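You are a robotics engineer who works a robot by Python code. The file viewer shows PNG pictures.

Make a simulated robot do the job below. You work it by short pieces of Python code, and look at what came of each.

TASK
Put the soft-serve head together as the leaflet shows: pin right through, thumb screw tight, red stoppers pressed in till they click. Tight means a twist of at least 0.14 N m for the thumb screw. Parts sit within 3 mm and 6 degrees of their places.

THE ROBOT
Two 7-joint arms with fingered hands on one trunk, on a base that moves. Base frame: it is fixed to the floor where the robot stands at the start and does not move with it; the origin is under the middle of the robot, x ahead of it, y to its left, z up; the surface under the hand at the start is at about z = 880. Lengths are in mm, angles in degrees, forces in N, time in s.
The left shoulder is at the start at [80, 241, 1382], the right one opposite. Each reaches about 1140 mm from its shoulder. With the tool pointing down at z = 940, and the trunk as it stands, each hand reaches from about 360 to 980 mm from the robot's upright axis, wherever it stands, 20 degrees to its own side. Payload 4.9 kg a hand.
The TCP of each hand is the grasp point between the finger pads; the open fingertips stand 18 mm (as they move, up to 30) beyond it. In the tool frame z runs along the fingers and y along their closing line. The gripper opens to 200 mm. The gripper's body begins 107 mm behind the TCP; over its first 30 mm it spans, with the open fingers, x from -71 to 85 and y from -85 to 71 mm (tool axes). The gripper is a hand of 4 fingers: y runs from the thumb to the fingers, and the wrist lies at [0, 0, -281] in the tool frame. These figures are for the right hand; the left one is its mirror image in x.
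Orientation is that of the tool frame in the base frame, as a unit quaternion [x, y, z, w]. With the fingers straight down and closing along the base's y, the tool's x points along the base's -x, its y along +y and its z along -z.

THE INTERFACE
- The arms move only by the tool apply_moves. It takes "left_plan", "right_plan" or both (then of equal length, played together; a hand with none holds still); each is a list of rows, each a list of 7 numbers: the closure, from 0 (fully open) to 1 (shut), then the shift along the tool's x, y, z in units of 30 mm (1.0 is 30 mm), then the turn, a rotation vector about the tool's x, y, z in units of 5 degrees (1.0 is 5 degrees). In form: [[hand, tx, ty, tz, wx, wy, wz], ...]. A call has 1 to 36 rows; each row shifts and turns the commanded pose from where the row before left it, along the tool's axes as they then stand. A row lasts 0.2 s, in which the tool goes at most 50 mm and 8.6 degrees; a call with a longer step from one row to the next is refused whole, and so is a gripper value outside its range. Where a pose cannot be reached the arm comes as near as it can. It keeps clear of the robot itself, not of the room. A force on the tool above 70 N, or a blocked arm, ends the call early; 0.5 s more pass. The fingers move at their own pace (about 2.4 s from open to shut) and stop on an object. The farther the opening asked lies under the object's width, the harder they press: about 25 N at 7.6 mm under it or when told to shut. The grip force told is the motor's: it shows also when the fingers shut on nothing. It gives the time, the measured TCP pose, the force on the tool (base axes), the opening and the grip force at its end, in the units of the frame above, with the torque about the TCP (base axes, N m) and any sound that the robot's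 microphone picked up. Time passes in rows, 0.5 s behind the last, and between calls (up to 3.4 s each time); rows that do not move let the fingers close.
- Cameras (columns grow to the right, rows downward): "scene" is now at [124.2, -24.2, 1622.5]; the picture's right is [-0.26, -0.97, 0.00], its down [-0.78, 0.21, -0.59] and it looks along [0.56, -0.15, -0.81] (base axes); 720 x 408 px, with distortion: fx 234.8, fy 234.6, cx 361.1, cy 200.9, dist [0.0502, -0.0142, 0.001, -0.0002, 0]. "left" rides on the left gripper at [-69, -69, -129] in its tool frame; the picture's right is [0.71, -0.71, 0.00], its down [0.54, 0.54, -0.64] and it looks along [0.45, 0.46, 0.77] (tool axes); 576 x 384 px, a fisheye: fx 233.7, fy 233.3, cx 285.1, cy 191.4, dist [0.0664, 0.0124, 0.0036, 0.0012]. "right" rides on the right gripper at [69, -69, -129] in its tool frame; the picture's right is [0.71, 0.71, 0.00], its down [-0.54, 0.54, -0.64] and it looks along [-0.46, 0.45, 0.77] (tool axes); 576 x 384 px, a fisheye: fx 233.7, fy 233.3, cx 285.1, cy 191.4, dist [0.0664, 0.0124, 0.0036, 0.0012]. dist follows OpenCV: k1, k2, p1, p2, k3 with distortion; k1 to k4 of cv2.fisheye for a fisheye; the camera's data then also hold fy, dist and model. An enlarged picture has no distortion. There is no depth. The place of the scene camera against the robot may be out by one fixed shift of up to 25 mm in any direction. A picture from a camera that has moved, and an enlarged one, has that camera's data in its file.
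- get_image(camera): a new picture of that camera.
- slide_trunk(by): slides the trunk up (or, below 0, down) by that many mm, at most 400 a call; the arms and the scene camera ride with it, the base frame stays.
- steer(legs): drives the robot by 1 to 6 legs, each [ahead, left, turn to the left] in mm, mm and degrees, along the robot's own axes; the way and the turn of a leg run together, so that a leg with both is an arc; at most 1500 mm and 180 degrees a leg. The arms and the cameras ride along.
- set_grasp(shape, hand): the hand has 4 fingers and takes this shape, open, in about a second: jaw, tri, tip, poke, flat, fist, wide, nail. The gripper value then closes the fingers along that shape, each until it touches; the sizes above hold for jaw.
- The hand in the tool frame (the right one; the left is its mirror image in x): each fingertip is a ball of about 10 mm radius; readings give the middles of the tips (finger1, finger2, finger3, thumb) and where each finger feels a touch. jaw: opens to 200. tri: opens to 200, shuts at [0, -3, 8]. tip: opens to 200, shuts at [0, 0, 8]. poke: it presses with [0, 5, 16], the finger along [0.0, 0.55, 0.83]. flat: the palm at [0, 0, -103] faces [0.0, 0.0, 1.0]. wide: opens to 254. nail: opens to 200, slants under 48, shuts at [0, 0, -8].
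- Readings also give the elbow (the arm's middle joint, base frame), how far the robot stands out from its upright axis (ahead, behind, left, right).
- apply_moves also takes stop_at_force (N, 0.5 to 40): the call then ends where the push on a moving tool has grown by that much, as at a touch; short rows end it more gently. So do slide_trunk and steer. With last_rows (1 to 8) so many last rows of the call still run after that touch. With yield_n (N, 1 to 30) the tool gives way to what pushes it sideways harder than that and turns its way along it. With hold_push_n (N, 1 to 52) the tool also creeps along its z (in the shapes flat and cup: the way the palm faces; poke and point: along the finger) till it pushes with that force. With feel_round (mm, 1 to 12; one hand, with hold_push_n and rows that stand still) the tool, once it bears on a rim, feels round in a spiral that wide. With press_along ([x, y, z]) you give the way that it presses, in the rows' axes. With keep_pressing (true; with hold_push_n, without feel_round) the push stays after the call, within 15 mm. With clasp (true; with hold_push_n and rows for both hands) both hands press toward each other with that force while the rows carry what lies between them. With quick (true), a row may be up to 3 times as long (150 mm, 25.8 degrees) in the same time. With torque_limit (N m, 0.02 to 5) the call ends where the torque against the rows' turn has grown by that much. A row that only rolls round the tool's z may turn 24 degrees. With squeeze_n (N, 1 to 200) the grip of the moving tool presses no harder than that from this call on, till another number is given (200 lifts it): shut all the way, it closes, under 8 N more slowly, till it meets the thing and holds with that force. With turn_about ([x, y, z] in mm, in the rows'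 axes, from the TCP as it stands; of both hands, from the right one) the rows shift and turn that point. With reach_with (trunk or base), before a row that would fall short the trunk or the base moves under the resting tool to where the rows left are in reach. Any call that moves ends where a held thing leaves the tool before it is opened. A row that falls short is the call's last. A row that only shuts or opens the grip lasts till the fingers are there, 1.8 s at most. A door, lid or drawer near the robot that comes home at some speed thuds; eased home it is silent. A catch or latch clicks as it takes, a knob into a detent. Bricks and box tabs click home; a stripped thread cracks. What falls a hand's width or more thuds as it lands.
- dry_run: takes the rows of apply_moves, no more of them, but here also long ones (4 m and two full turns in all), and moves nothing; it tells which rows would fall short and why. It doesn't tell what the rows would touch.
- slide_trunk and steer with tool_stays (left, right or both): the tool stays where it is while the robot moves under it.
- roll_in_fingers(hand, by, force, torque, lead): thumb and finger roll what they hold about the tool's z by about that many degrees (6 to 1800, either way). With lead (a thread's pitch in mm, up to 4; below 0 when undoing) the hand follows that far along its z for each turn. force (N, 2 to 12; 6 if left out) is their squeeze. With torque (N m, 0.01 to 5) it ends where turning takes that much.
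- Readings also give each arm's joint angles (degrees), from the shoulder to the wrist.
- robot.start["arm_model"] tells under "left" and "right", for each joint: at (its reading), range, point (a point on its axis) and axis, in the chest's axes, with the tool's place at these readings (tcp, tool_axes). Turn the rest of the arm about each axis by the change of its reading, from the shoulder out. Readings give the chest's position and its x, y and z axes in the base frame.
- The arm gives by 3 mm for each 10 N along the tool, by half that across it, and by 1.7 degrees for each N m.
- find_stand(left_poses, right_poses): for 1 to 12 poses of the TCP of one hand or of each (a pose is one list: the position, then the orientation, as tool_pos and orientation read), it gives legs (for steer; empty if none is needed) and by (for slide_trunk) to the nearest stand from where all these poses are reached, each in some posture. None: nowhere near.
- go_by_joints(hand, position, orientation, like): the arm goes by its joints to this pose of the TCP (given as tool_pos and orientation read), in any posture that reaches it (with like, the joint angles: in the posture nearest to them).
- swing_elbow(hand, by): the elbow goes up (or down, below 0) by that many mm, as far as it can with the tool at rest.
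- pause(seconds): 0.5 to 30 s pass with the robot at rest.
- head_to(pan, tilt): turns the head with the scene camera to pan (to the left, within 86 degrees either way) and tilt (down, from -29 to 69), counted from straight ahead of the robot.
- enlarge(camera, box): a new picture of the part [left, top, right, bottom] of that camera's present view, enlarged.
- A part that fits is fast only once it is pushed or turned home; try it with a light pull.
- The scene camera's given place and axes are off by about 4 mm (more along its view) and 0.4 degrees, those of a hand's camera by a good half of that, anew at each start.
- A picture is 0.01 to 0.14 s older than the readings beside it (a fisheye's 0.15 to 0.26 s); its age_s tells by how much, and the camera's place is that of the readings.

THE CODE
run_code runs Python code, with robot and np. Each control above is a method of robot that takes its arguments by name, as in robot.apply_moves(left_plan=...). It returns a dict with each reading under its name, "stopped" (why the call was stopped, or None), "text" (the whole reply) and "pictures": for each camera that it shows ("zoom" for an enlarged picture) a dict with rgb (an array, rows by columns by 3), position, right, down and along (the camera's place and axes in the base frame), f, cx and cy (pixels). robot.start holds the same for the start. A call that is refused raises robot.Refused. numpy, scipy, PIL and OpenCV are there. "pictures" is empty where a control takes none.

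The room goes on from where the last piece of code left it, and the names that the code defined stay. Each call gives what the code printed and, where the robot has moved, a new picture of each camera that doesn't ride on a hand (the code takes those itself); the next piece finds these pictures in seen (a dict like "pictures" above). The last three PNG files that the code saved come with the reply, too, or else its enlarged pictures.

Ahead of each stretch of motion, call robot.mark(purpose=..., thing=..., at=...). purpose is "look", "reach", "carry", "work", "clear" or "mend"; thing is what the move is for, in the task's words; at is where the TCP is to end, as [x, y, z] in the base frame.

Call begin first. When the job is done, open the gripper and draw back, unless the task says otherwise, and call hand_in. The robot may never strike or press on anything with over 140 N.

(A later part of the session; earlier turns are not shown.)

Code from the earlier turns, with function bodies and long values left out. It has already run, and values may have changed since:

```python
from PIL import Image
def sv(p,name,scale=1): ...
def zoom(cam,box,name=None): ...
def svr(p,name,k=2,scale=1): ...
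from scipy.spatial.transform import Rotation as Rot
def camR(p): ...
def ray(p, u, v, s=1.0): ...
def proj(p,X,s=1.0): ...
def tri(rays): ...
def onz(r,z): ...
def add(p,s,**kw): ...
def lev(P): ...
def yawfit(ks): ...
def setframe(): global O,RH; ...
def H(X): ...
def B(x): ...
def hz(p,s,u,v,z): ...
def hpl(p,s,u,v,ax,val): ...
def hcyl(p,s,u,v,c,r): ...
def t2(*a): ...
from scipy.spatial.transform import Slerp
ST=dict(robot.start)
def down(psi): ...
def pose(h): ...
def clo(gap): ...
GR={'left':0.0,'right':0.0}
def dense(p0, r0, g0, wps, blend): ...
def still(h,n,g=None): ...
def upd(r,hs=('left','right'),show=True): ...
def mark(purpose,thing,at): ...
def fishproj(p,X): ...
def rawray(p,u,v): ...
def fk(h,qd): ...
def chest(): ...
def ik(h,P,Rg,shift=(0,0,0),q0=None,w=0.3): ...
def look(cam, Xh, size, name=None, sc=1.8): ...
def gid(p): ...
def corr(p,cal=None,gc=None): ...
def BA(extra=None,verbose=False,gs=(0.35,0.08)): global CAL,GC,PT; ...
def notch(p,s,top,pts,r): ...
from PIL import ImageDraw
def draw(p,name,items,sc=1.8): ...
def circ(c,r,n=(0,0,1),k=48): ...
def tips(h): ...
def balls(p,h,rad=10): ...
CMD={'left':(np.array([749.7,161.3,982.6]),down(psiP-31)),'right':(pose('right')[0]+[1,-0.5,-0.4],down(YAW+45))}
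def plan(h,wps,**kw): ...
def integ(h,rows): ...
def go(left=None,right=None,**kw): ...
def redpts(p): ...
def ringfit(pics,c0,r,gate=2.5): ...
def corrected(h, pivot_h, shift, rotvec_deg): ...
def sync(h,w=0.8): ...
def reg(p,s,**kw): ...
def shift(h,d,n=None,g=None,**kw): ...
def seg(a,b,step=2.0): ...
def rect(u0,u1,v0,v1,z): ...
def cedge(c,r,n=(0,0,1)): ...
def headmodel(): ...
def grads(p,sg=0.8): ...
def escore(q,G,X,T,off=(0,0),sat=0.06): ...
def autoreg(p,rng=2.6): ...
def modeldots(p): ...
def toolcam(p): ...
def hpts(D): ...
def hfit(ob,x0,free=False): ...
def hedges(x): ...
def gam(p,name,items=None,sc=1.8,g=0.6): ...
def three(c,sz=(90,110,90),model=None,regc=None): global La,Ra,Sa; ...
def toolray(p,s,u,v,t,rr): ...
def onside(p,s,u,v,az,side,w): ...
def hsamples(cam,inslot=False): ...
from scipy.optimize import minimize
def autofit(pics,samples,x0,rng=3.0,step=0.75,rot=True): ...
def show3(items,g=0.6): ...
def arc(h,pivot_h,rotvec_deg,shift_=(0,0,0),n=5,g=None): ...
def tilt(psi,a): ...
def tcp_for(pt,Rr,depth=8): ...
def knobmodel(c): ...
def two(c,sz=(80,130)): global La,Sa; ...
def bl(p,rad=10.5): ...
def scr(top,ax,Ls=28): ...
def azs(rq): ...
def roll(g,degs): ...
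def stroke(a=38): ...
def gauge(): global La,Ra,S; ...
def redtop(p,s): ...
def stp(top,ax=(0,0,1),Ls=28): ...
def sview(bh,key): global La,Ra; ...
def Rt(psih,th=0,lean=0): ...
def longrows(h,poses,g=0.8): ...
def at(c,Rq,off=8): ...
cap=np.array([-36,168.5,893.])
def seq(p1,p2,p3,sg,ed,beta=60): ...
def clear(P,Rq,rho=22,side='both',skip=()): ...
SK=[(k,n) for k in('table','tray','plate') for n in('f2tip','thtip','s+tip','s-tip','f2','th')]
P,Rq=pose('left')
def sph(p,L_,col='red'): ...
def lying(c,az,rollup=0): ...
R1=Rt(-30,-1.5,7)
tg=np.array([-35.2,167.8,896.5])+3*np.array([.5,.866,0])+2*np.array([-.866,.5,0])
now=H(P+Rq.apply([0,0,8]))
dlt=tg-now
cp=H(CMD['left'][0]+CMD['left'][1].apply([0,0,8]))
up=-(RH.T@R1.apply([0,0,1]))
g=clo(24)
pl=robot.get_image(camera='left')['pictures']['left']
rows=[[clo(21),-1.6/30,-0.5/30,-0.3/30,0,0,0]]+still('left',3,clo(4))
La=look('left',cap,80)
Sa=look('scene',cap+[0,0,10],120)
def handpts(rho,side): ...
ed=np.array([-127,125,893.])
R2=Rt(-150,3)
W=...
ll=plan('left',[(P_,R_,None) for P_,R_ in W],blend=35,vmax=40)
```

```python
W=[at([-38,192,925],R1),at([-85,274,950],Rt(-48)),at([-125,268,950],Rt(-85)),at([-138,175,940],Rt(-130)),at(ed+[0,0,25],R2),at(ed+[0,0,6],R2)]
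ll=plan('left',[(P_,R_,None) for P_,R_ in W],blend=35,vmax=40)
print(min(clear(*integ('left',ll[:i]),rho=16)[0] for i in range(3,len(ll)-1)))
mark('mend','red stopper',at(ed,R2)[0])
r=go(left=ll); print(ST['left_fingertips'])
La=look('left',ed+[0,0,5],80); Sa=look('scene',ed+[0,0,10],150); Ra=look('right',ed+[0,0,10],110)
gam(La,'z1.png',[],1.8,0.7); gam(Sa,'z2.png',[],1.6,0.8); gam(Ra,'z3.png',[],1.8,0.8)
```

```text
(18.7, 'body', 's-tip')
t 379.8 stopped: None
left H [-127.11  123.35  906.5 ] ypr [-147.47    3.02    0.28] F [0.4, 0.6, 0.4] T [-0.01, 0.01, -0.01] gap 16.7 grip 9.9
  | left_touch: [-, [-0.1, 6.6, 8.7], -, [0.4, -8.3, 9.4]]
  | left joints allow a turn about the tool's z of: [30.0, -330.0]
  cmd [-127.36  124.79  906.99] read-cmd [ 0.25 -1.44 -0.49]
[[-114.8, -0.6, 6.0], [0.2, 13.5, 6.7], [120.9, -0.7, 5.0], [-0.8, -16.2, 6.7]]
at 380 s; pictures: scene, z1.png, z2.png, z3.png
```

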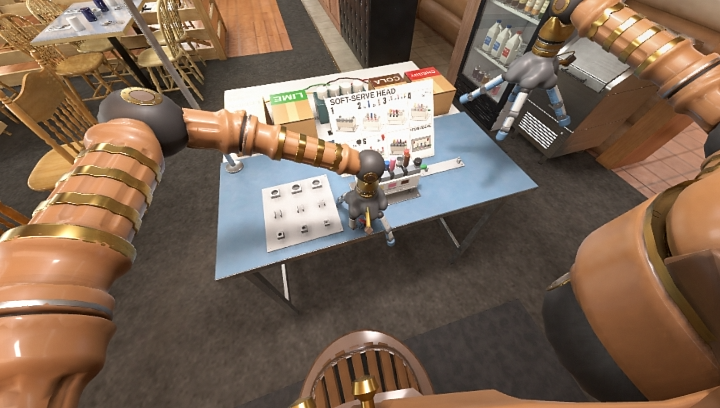

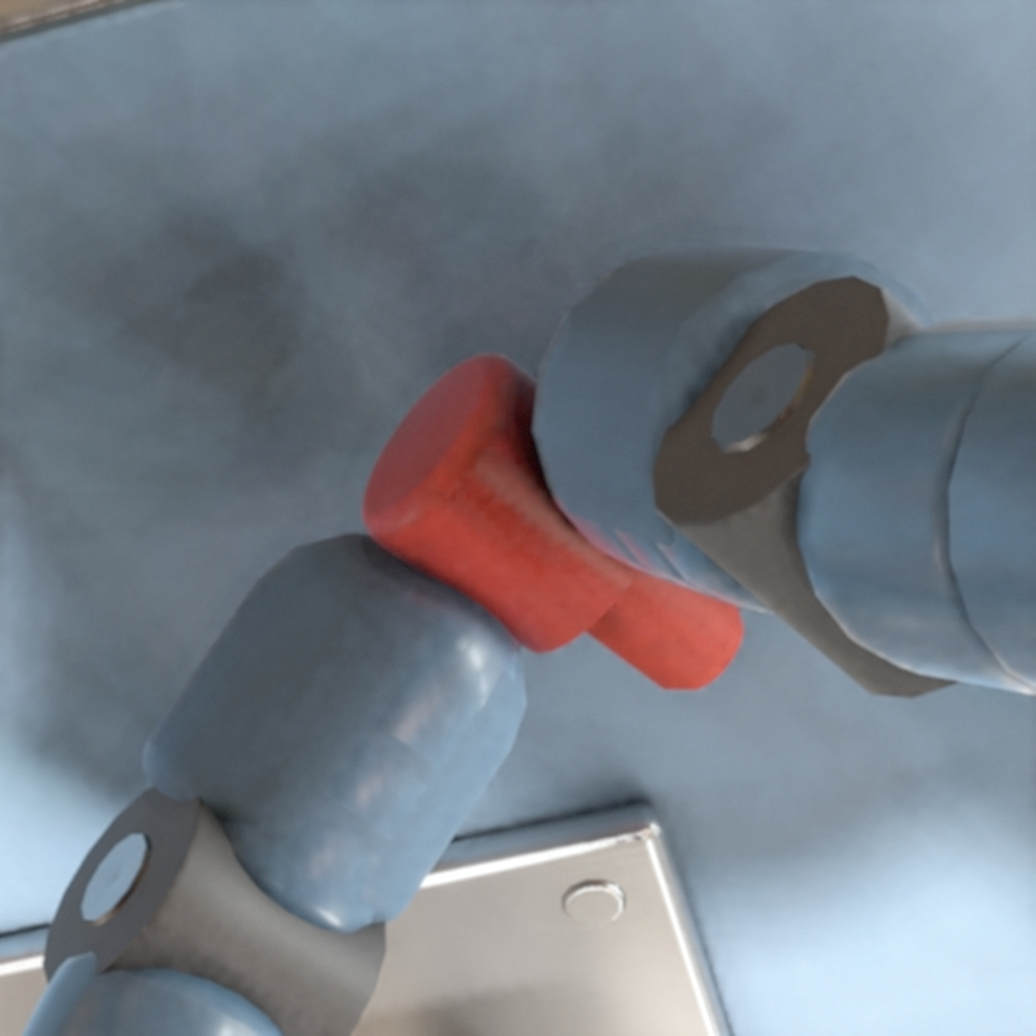

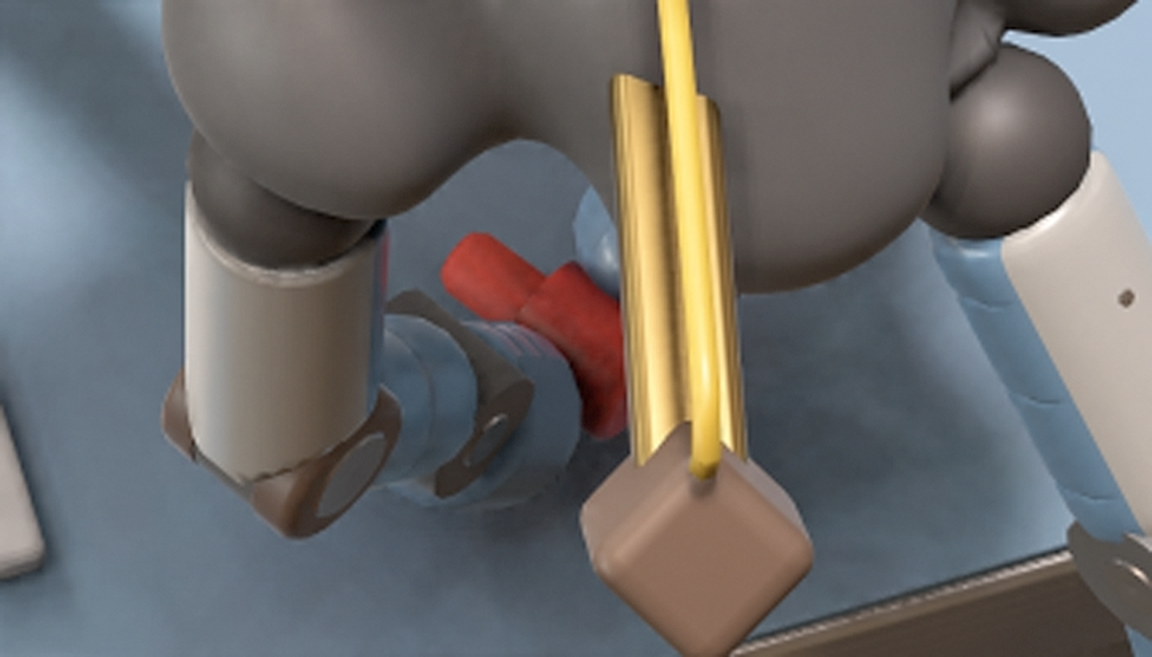

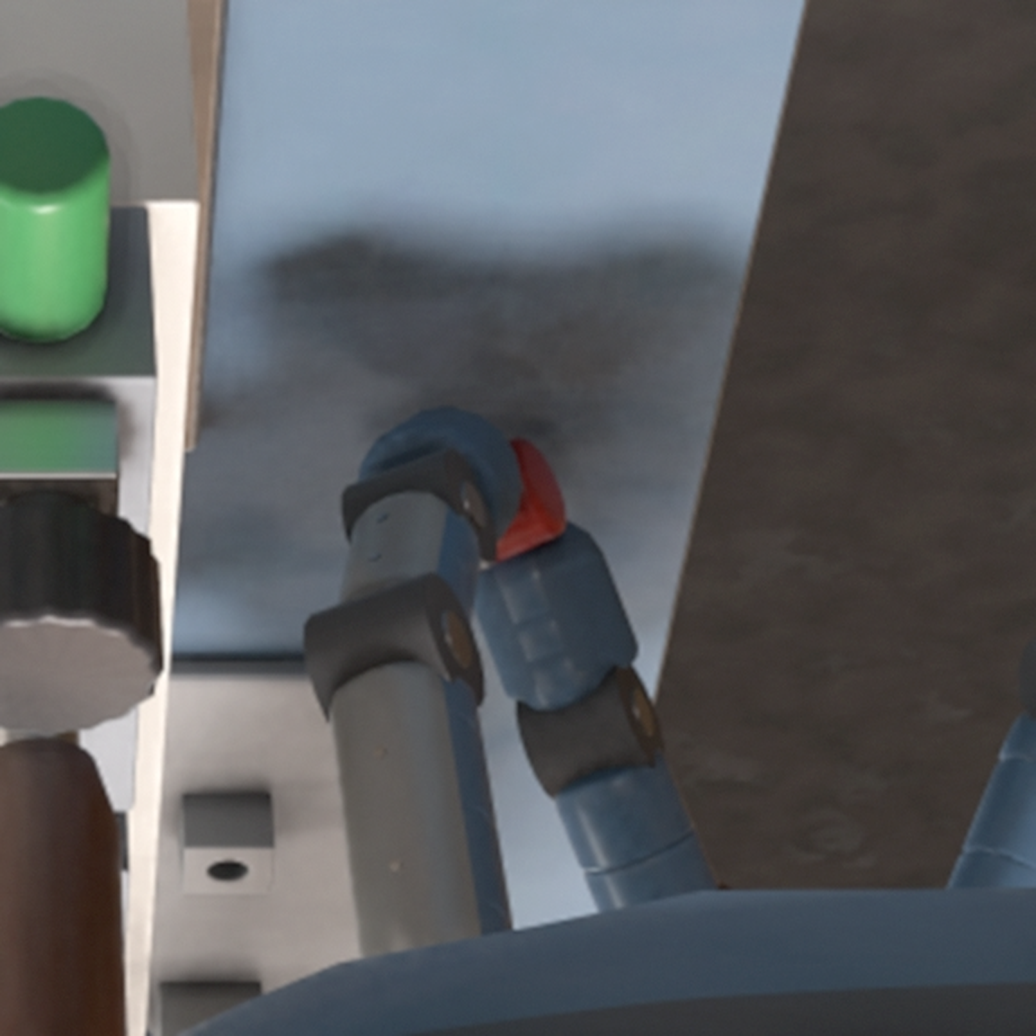

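```python
g=GR['left']; dn=CMD['left'][1].inv().apply([0,0,-1.0])
r=go(left=[[g,*map(float,dn*1.1/30),0,0,0] for _ in range(7)],stop_at_force=1.8)
print(ST['left_fingertips'])
if H(pose('left')[0])[2]<903.5:
    r=go(left=still('left',3,clo(27))); print(ST['left_fingertips'])
La=look('left',ed,80); Sa=look('scene',ed+[0,0,10],150)
gam(La,'z1.png',[],1.8,0.7); gam(Sa,'z2.png',[],1.6,0.8)
```

```text
t 381.8 stopped: stopped in row 7 (left hand): the force on the tool changed by as much as was asked; the commanded pose now lies on the row's line, as far along as the tool got
left H [-127.    123.65  900.6 ] ypr [-147.33    3.02    0.29] F [-2.3, 0.5, 0.5] T [-0.03, 0.03, 0.0] gap 16.1 grip 10.2
  | left_touch: [-, [0.3, 8.0, 9.7], -, [-0.2, -9.6, 9.9]]
  | left joints allow a turn about the tool's z of: [30.0, -330.0]
  | stopped in row 7 (left hand): the force on the tool changed by as much as was asked; the commanded pose now lies on the row's line, as far along as the tool got
  resync; planned end [-127.36  124.79  899.29]
  cmd [-127.    123.65  900.6 ] read-cmd [0. 0. 0.]
[[-114.8, -0.6, 6.0], [-0.1, 13.7, 7.2], [120.9, -0.7, 5.0], [-0.8, -16.2, 6.7]]
t 383.3 stopped: None
left H [-126.7   123.64  902.7 ] ypr [-147.33    3.02    0.29] F [0.2, -0.5, 0.0] T [-0.02, -0.03, 0.02] gap 27.6 grip 0.1
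  | left_mean force: [0.2, 0.39, 0.54]
  | right_mean force: [0.07, -0.24, -0.11]
  | left joints allow a turn about the tool's z of: [30.0, -330.0]
  cmd [-127.    123.65  900.6 ] read-cmd [ 0.3  -0.01  2.1 ]
[[-143.6, -0.3, -10.8], [-0.2, 23.2, 8.0], [143.1, -0.5, -12.1], [-0.5, -22.7, 8.1]]
at 383 s; pictures: scene, z1.png, z2.png
```

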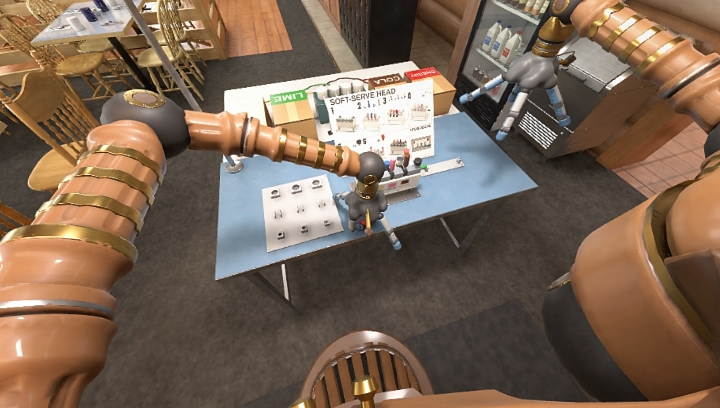

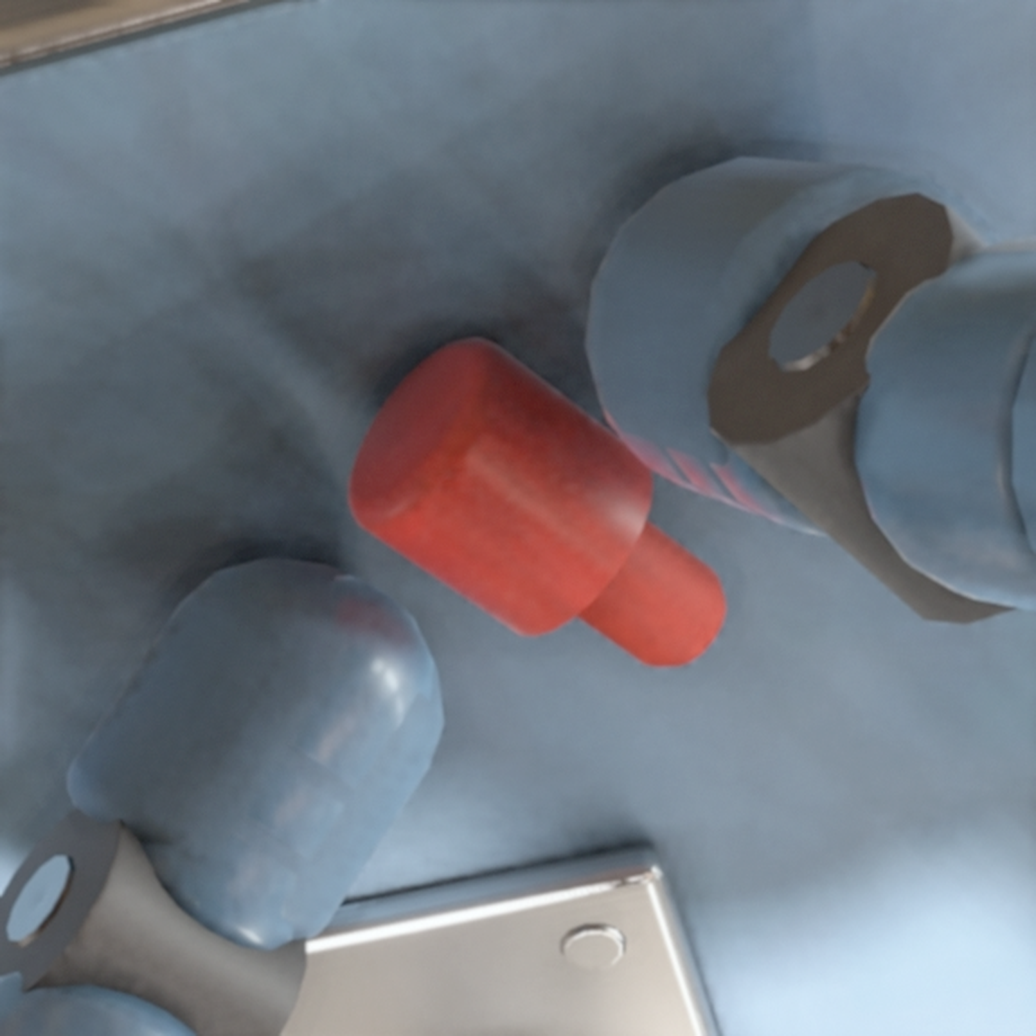

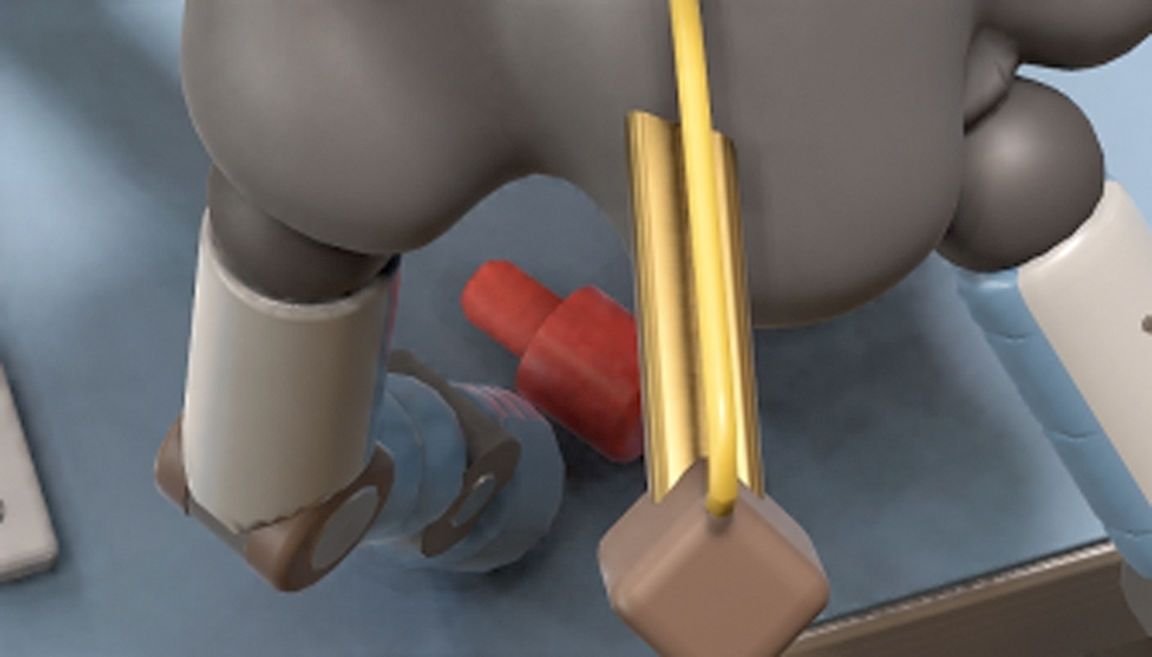

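```python
from scipy.spatial import ConvexHull
def redmask(p):
    im=np.asarray(p['rgb']).astype(float); return np.clip((im[...,0]-np.maximum(im[...,1],im[...,2])*1.15)/(im[...,0]+12),0,1)>0.16
def stopper_polys(p,C,a,cam=None):
    # C: middle of the cap (base), a: unit axis toward the stem
    q=cam or corr(p); out=[]
    for prof in ([(-8.7,7.4),(-8.2,8.4),(-7.2,8.85),(8.7,8.85)],[(8.7,4.9),(21,4.9),(22.4,3.6)]):
        uv=np.vstack([proj(q,circ(C+a*s,r_,a,24),1) for s,r_ in prof]); out.append(uv[ConvexHull(uv).vertices])
    return out
import cv2
def sil(p,C,a,cam=None):
    h,w=p['rgb'].shape[:2]; M=np.zeros((h,w),np.uint8)
    for poly in stopper_polys(p,C,a,cam): cv2.fillConvexPoly(M,np.round((poly-0.5)*16).astype(np.int32),255,cv2.LINE_AA,4)
    return M/255.
def avec(az,el): return RH@np.array([np.cos(np.radians(az))*np.cos(np.radians(el)),np.sin(np.radians(az))*np.cos(np.radians(el)),np.sin(np.radians(el))])
def fitsil(pics,f,x0,steps,w_in=0.5):
    Ms=[redmask(p) for p,c in pics]
    def cost(x):
        C,a=f(x); s=0
        for (p,c),M in zip(pics,Ms):
            S_=sil(p,C,a,c); s+=(np.sum(M*(1-S_))+w_in*np.sum(S_*(~M)))/M.sum()
        return s
    x=np.array(x0,float)
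    for k in (1,0.3):
        o=minimize(cost,x,method='Nelder-Mead',options=dict(initial_simplex=x+np.vstack([np.zeros(len(x)),np.diag(steps)*k]),xatol=.03,fatol=1e-4,maxfev=400)); x=o.x
    return x,o.fun
def showsil(p,name,C,a,sc,cam=None,g=0.7,items=[]):
    q=dict(p); q['rgb']=(255*(np.asarray(p['rgb']).astype(float)/255)**g).astype(np.uint8); draw(q,name,items,sc)
    im=Image.open(name).convert('RGB'); d=ImageDraw.Draw(im)
    for poly in stopper_polys(p,C,a,cam): d.line([tuple(x*sc) for x in np.vstack([poly,poly[:1]])],fill='yellow')
    im.save(name)
f=lambda x:(B([x[0],x[1],892.8]),avec(x[2],0))
x,c_=fitsil([(La,None)],f,[-127,125,33],[2,2,5],1.0); print(x,c_)
x2,c_=fitsil([(Sa,None)],f,[-127,125,33],[2,2,5],0.3); print(x2,c_)
P,Rq=pose('left'); print(H(P+Rq.apply([0,0,8])),azs(Rq))
showsil(La,'z1.png',*f(x),1.8,items=balls(La,'left')); showsil(Sa,'z2.png',*f(x2),1.6)
```

```text
[-130.88  124.3    32.7 ] 0.033773331949187656
[-129.93  123.01   32.13] 0.2976425292462609
[-126.31  123.81  894.71] 30.420204202209078
at 383 s; pictures: z1.png, z2.png
```

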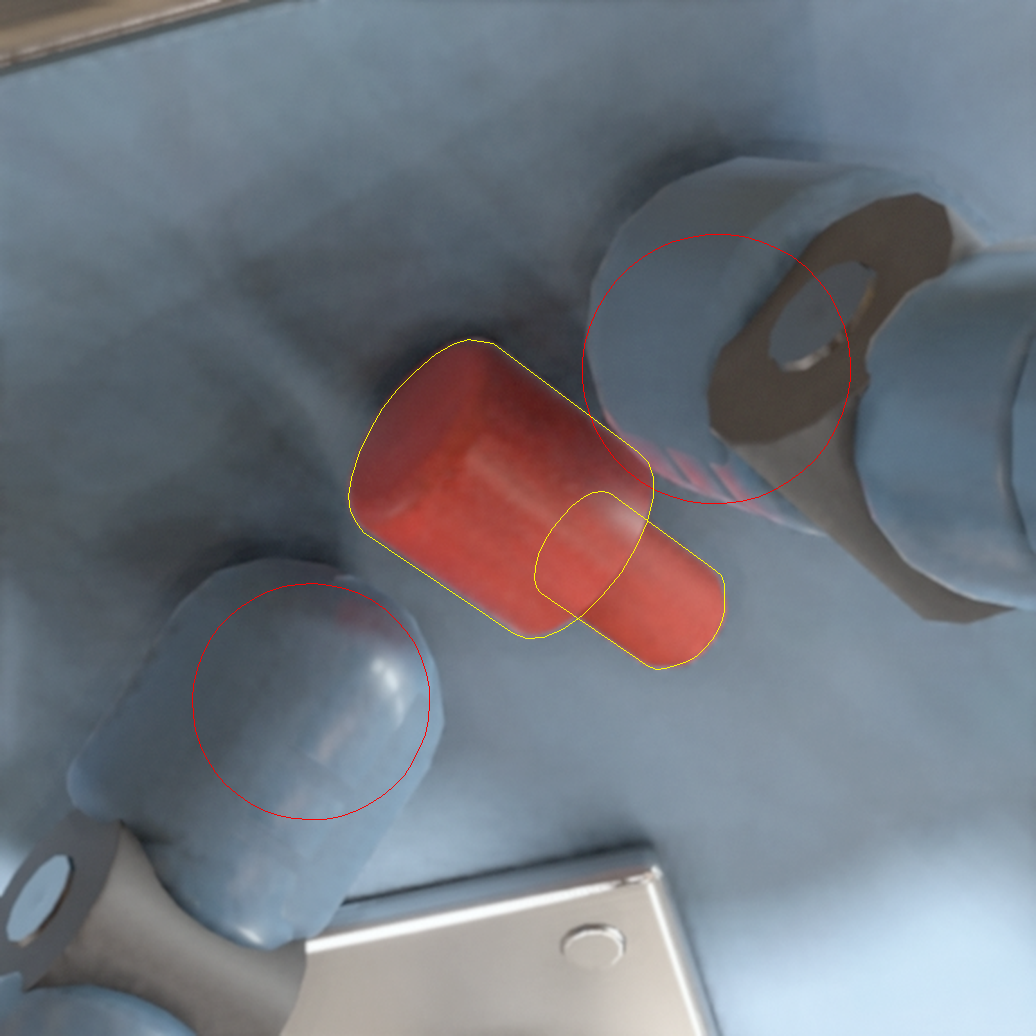

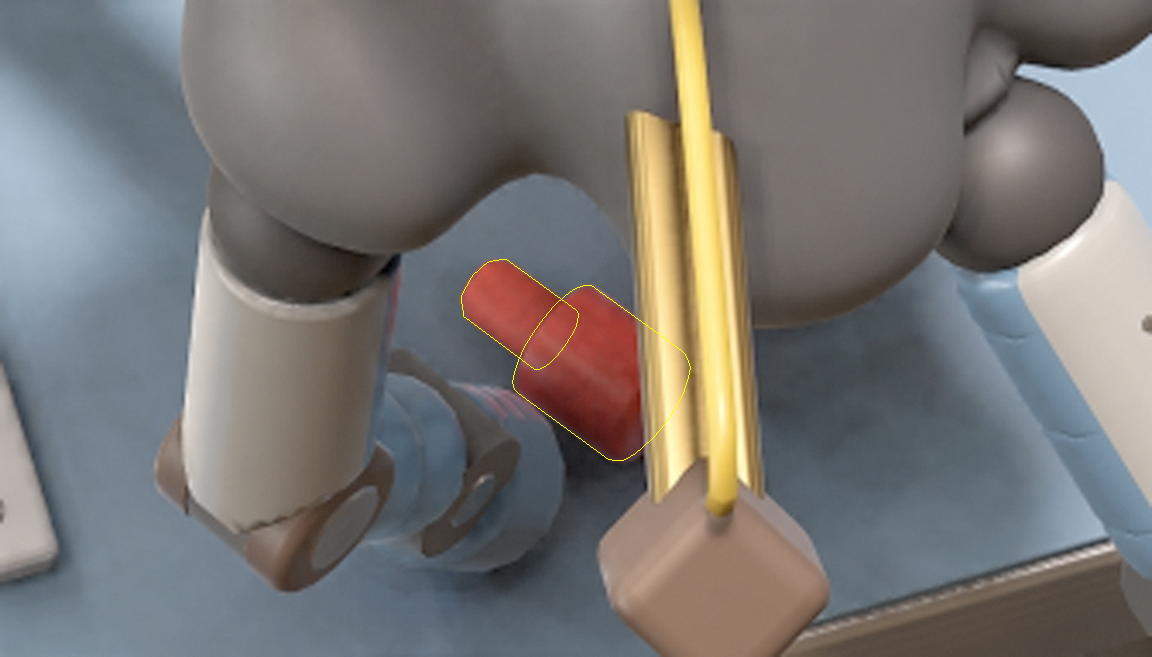

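```python
R3=Rt(-147.5,55)
cp=H(CMD['left'][0]+CMD['left'][1].apply([0,0,8])); print(cp)
R0_=CMD['left'][1]; N=11; poses=[]
for i in range(1,N+1):
    s=0.5-0.5*np.cos(np.pi*i/N); Ri=Slerp([0,1],Rot.concatenate([R0_,R3]))(s)
    poses.append(at(cp+np.array([-4.6*s,-1.4*s,4.5*min(1,i/2)]),Ri))
ll=longrows('left',poses,clo(28))
print(max(np.linalg.norm(r_[4:])*5 for r_ in ll)); d=robot.dry_run(left_plan=ll)['text']; print(d[:200]); assert d.startswith('every row')
mark('mend','red stopper',poses[-1][0])
r=go(left=ll); print(ST['left_fingertips'],ST['left_joint angles'])
P,Rq=pose('left'); print(H(P+Rq.apply([0,0,8])))
cs=np.array([-130.4,123.6,892.8])
La=look('left',cs,80); Sa=look('scene',cs+[0,0,5],120); Ra=look('right',cs+[0,0,5],100)
for p,n,s in((La,'z1.png',1.8),(Sa,'z2.png',1.6),(Ra,'z3.png',1.8)): showsil(p,n,B(cs),avec(32.5,0),s,items=balls(p,'left'))
```

```text
[-126.64  123.86  892.61]
7.4083246001932945
every row is in reach
left fingertips at the last pose, as now bent (base frame): [[442.0, -193.0, 791.0], [535.0, -156.0, 898.0], [576.0, -99.0, 1028.0], [509.0, -118.0, 898.0]]
t 385.8 stopped: None
left H [-137.66  119.76  902.5 ] ypr [-144.95   55.01    0.28] F [-0.2, -0.7, -0.5] T [0.0, -0.01, 0.0] gap 29.5 grip 0.0
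  | left joints allow a turn about the tool's z of: [70.0, -280.0]
  cmd [-136.76  118.94  901.7 ] read-cmd [-0.9   0.83  0.8 ]
[[-145.4, 0.5, -12.7], [-0.3, 24.3, 8.5], [146.4, 0.4, -13.4], [0.2, -24.5, 7.6]] [-28.5, 89.8, -133.7, 94.3, -111.4, 99.3, -104.5]
[-132.13  123.28  897.91]
at 386 s; pictures: scene, z1.png, z2.png, z3.png
```

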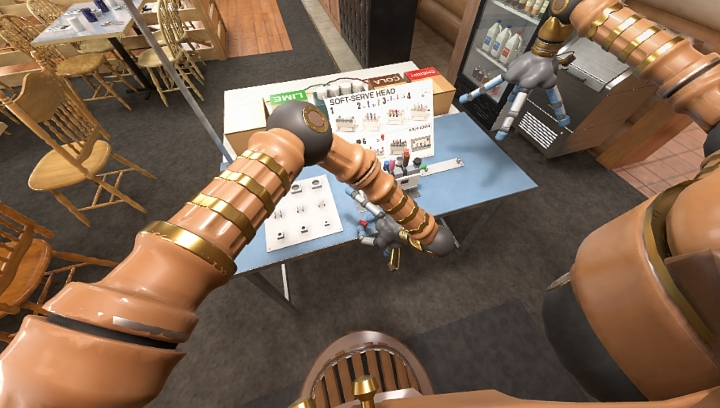

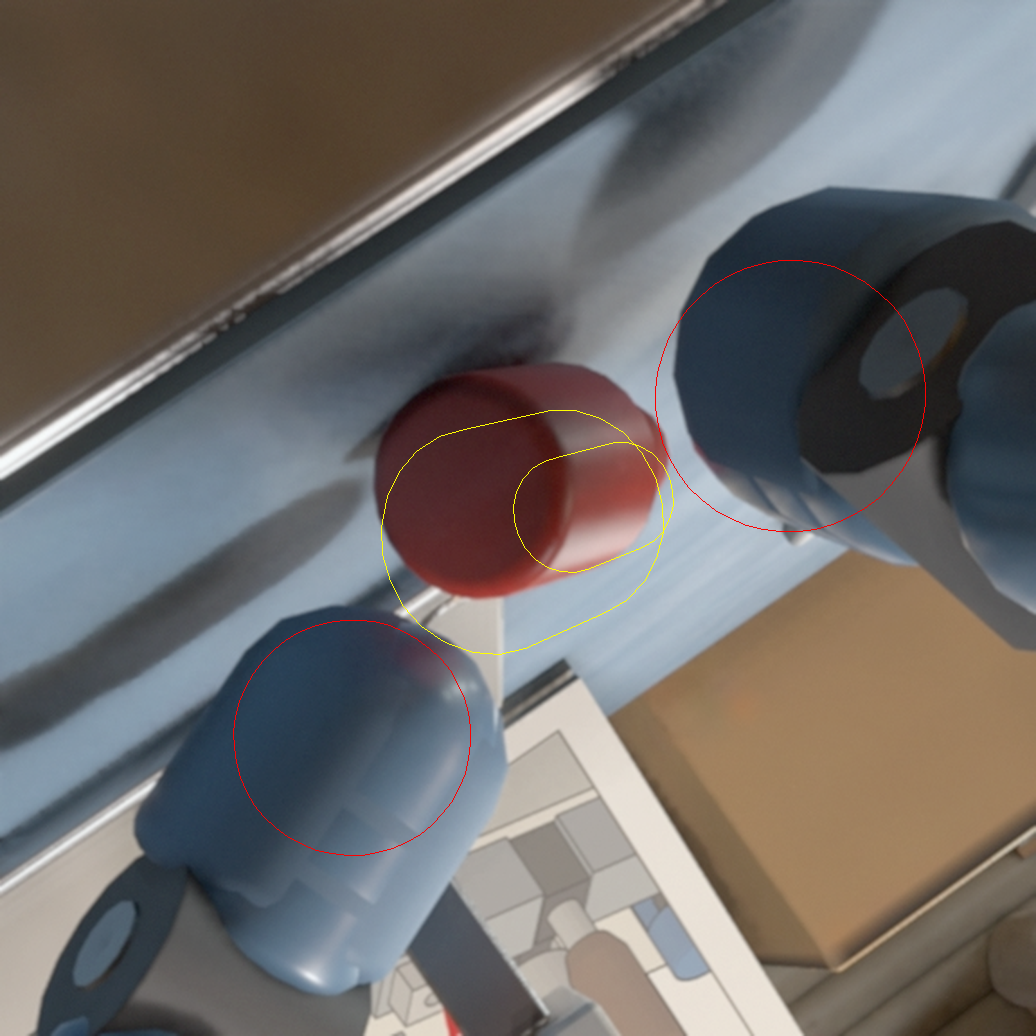

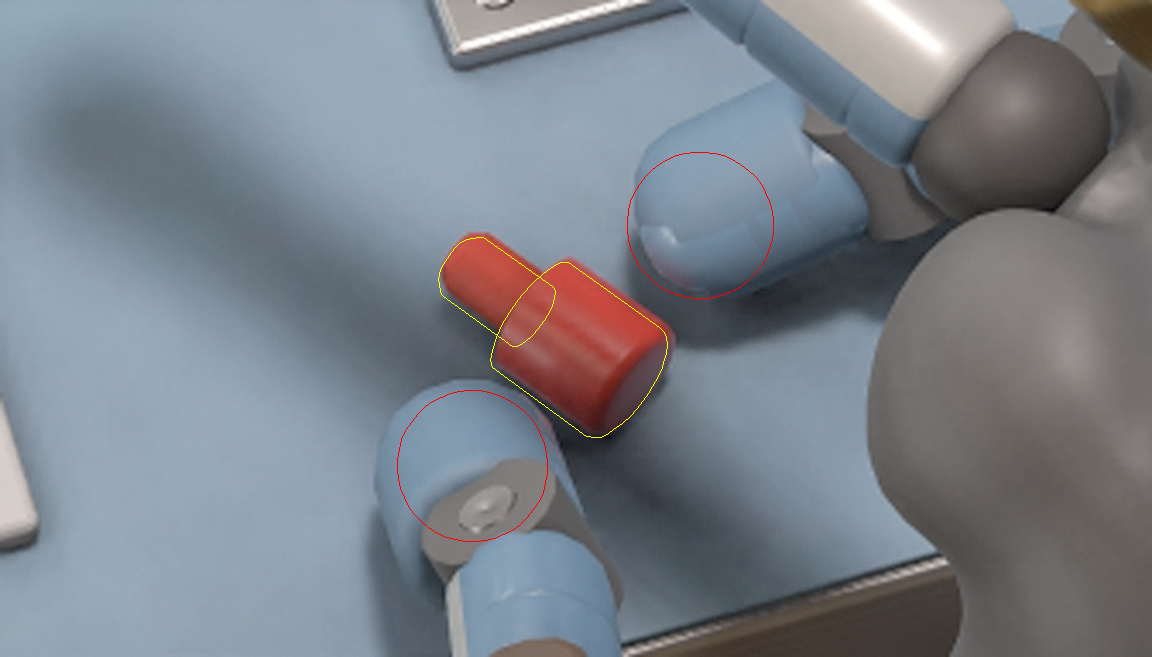

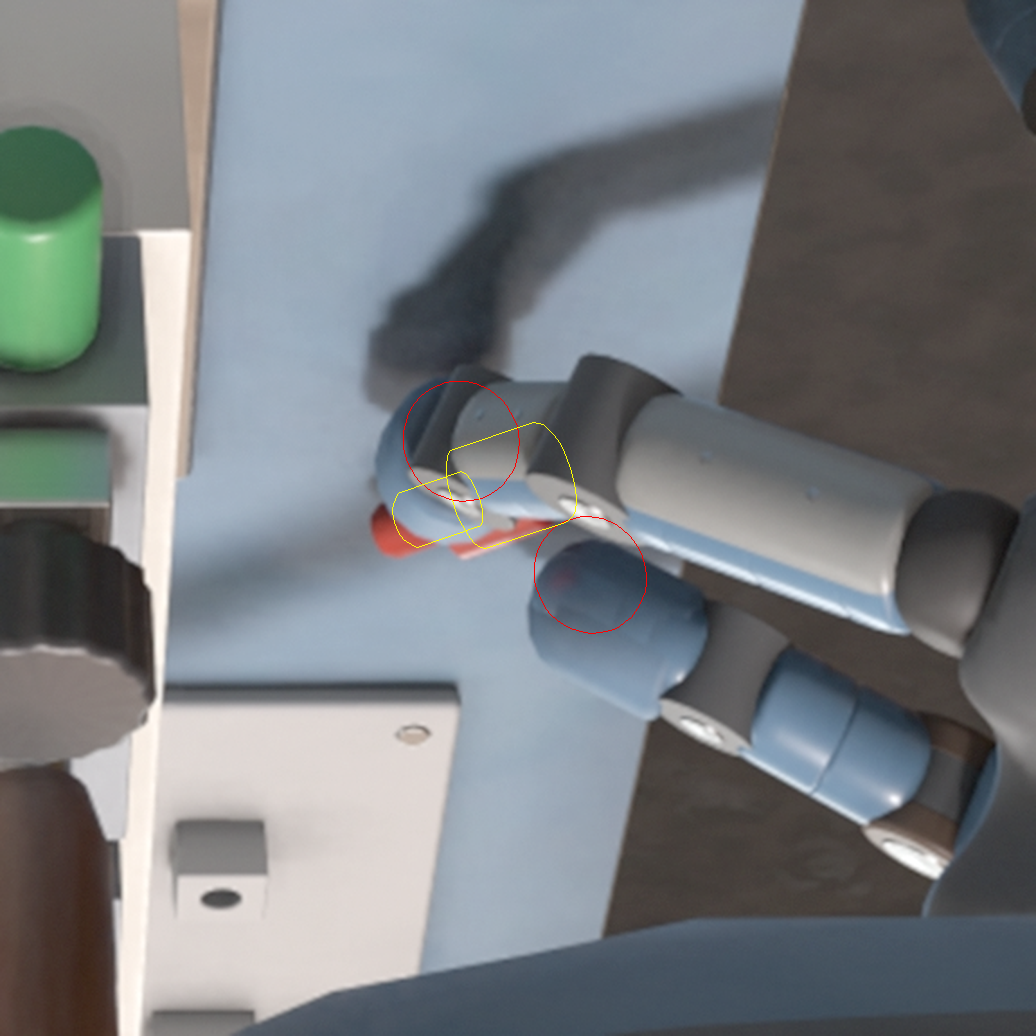

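```python
g=GR['left']; dn=CMD['left'][1].inv().apply([0,0,-1.0])
r=go(left=[[g,*map(float,dn*1.2/30),0,0,0] for _ in range(8)],stop_at_force=1.8)
P,Rq=pose('left'); print(H(P+Rq.apply([0,0,8])),[H(t) for t in tips('left')])
La=look('left',cs,80); Sa=look('scene',cs+[0,0,5],120)
f3=lambda x:(B(x[:3]),avec(32.5,0))
x,c_=fitsil([(La,None),(Sa,None)],f3,cs,[2,2,2],0.7); print(x,c_)
for p,n,s in((La,'z1.png',1.8),(Sa,'z2.png',1.6)): showsil(p,n,*f3(x),s,items=balls(p,'left'))
```

```text
t 388.1 stopped: stopped in row 8 (left hand): the force on the tool changed by as much as was asked; the commanded pose now lies on the row's line, as far along as the tool got
left H [-137.45  117.35  895.4 ] ypr [-144.97   54.92    0.23] F [0.2, -0.4, 0.0] T [0.01, -0.04, -0.01] gap 29.7 grip 0.1
  | left joints allow a turn about the tool's z of: [70.0, -280.0]
  | stopped in row 8 (left hand): the force on the tool changed by as much as was asked; the commanded pose now lies on the row's line, as far along as the tool got
  resync; planned end [-136.76  118.94  892.1 ]
  cmd [-137.45  117.35  895.4 ] read-cmd [0. 0. 0.]
[-131.93  120.87  890.8 ] [array([-216.22,   66.11,  783.72]), array([-118.64,  100.52,  890.32]), array([ -75.74,  156.68, 1022.9 ]), array([-145.31,  141.4 ,  891.14])]
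[-126.87  123.    889.08] 0.5495088200790662
at 388 s; pictures: scene, z1.png, z2.png
```

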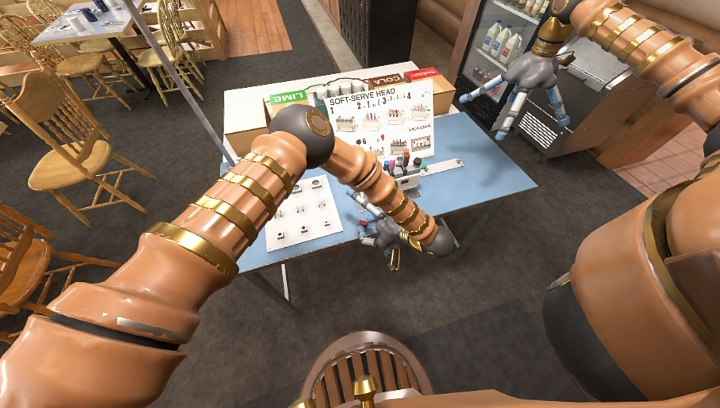

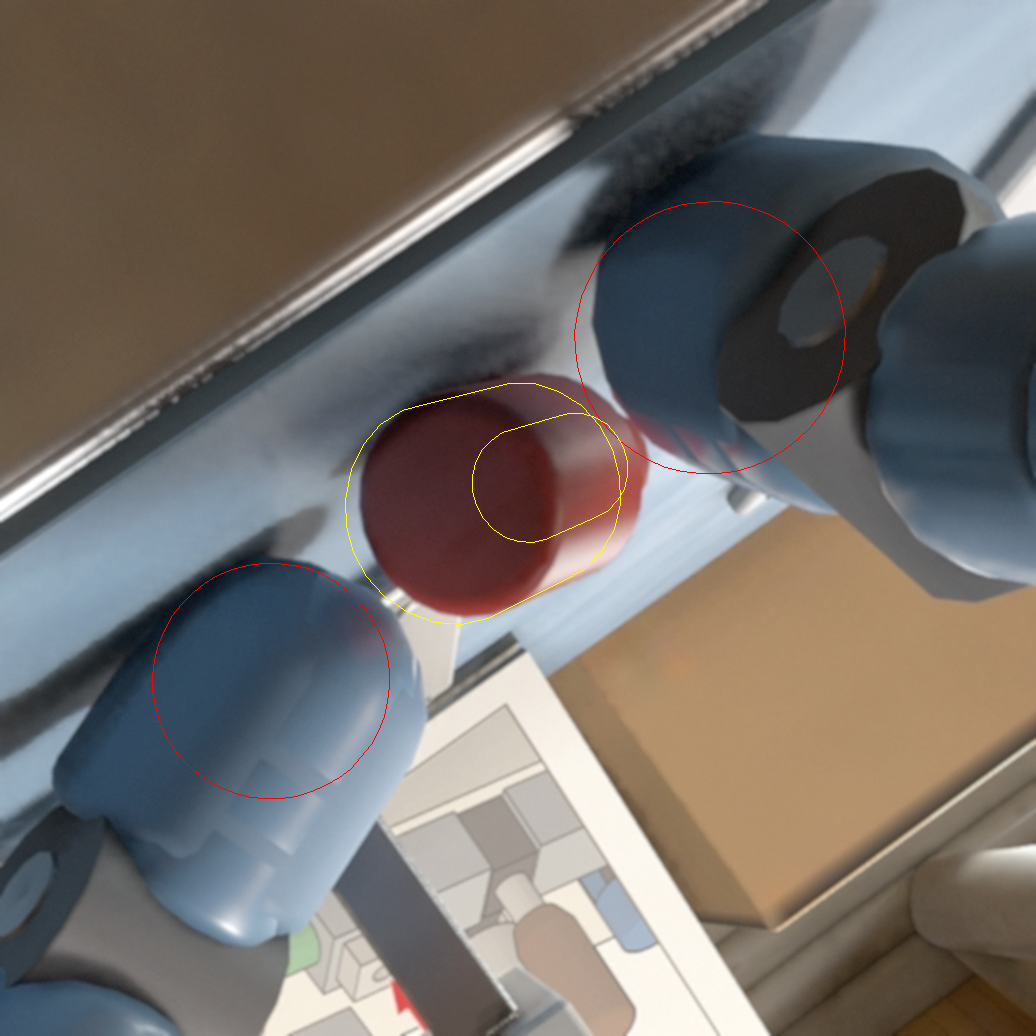

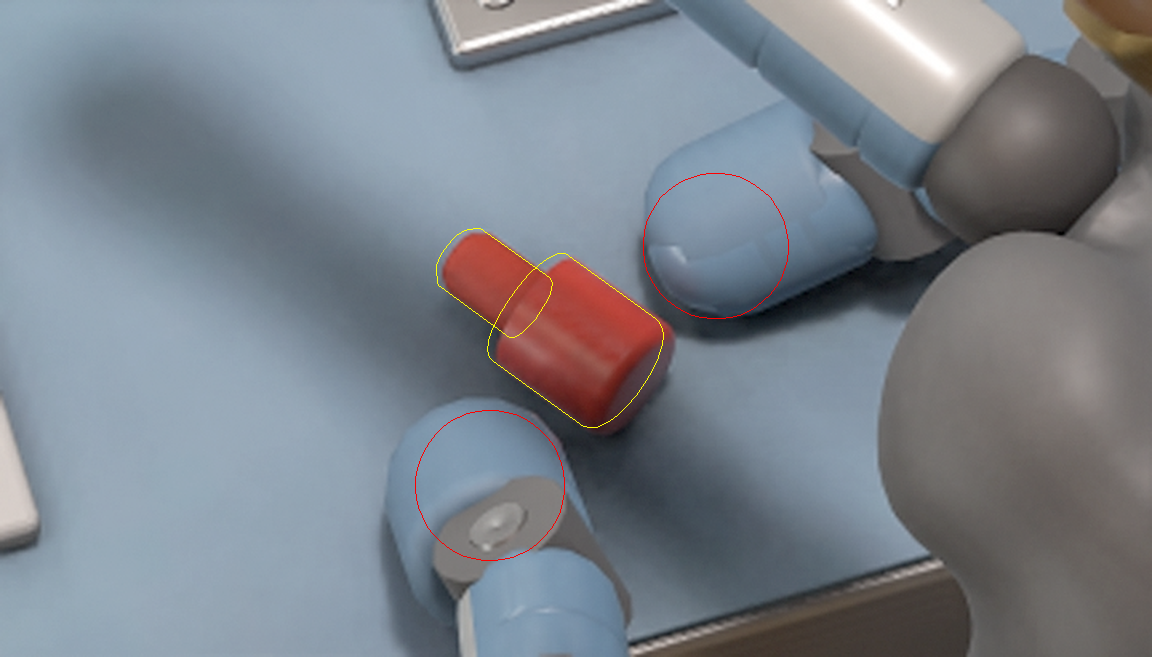

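```python
up_=CMD['left'][1].inv().apply([0,0,1.0]); fw=CMD['left'][1].inv().apply(avec(32.5,0))
rows=[[clo(24),*map(float,(up_*0.4+fw*0.6)/30),0,0,0]]+still('left',3,clo(4))
r=go(left=rows,squeeze_n=13); print(ST['left_fingertips'])
La=look('left',cs,70); Sa=look('scene',cs+[0,0,5],120)
gam(La,'z1.png',[],1.8,0.7); gam(Sa,'z2.png',[],1.6,0.8)
```

```text
t 390.2 stopped: None
left H [-136.03  117.8   896.1 ] ypr [-144.95   55.01    0.28] F [0.9, 0.6, 1.8] T [0.01, -0.02, 0.02] gap 12.2 grip 12.8
  | left_mean force: [-0.09, 0.01, 1.11]
  | left_touch: [-, [-1.1, 8.4, 9.1], -, [-0.8, -9.3, 8.5]]
  | right_mean force: [0.05, 0.15, 0.01]
  | left joints allow a turn about the tool's z of: [70.0, -280.0]
  cmd [-136.95  117.68  895.8 ] read-cmd [0.91 0.12 0.3 ]
[[-130.5, 0.5, -1.2], [0.3, 15.0, 8.2], [126.3, 0.0, 1.8], [0.4, -15.5, 8.1]]
at 390 s; pictures: scene, z1.png, z2.png
```

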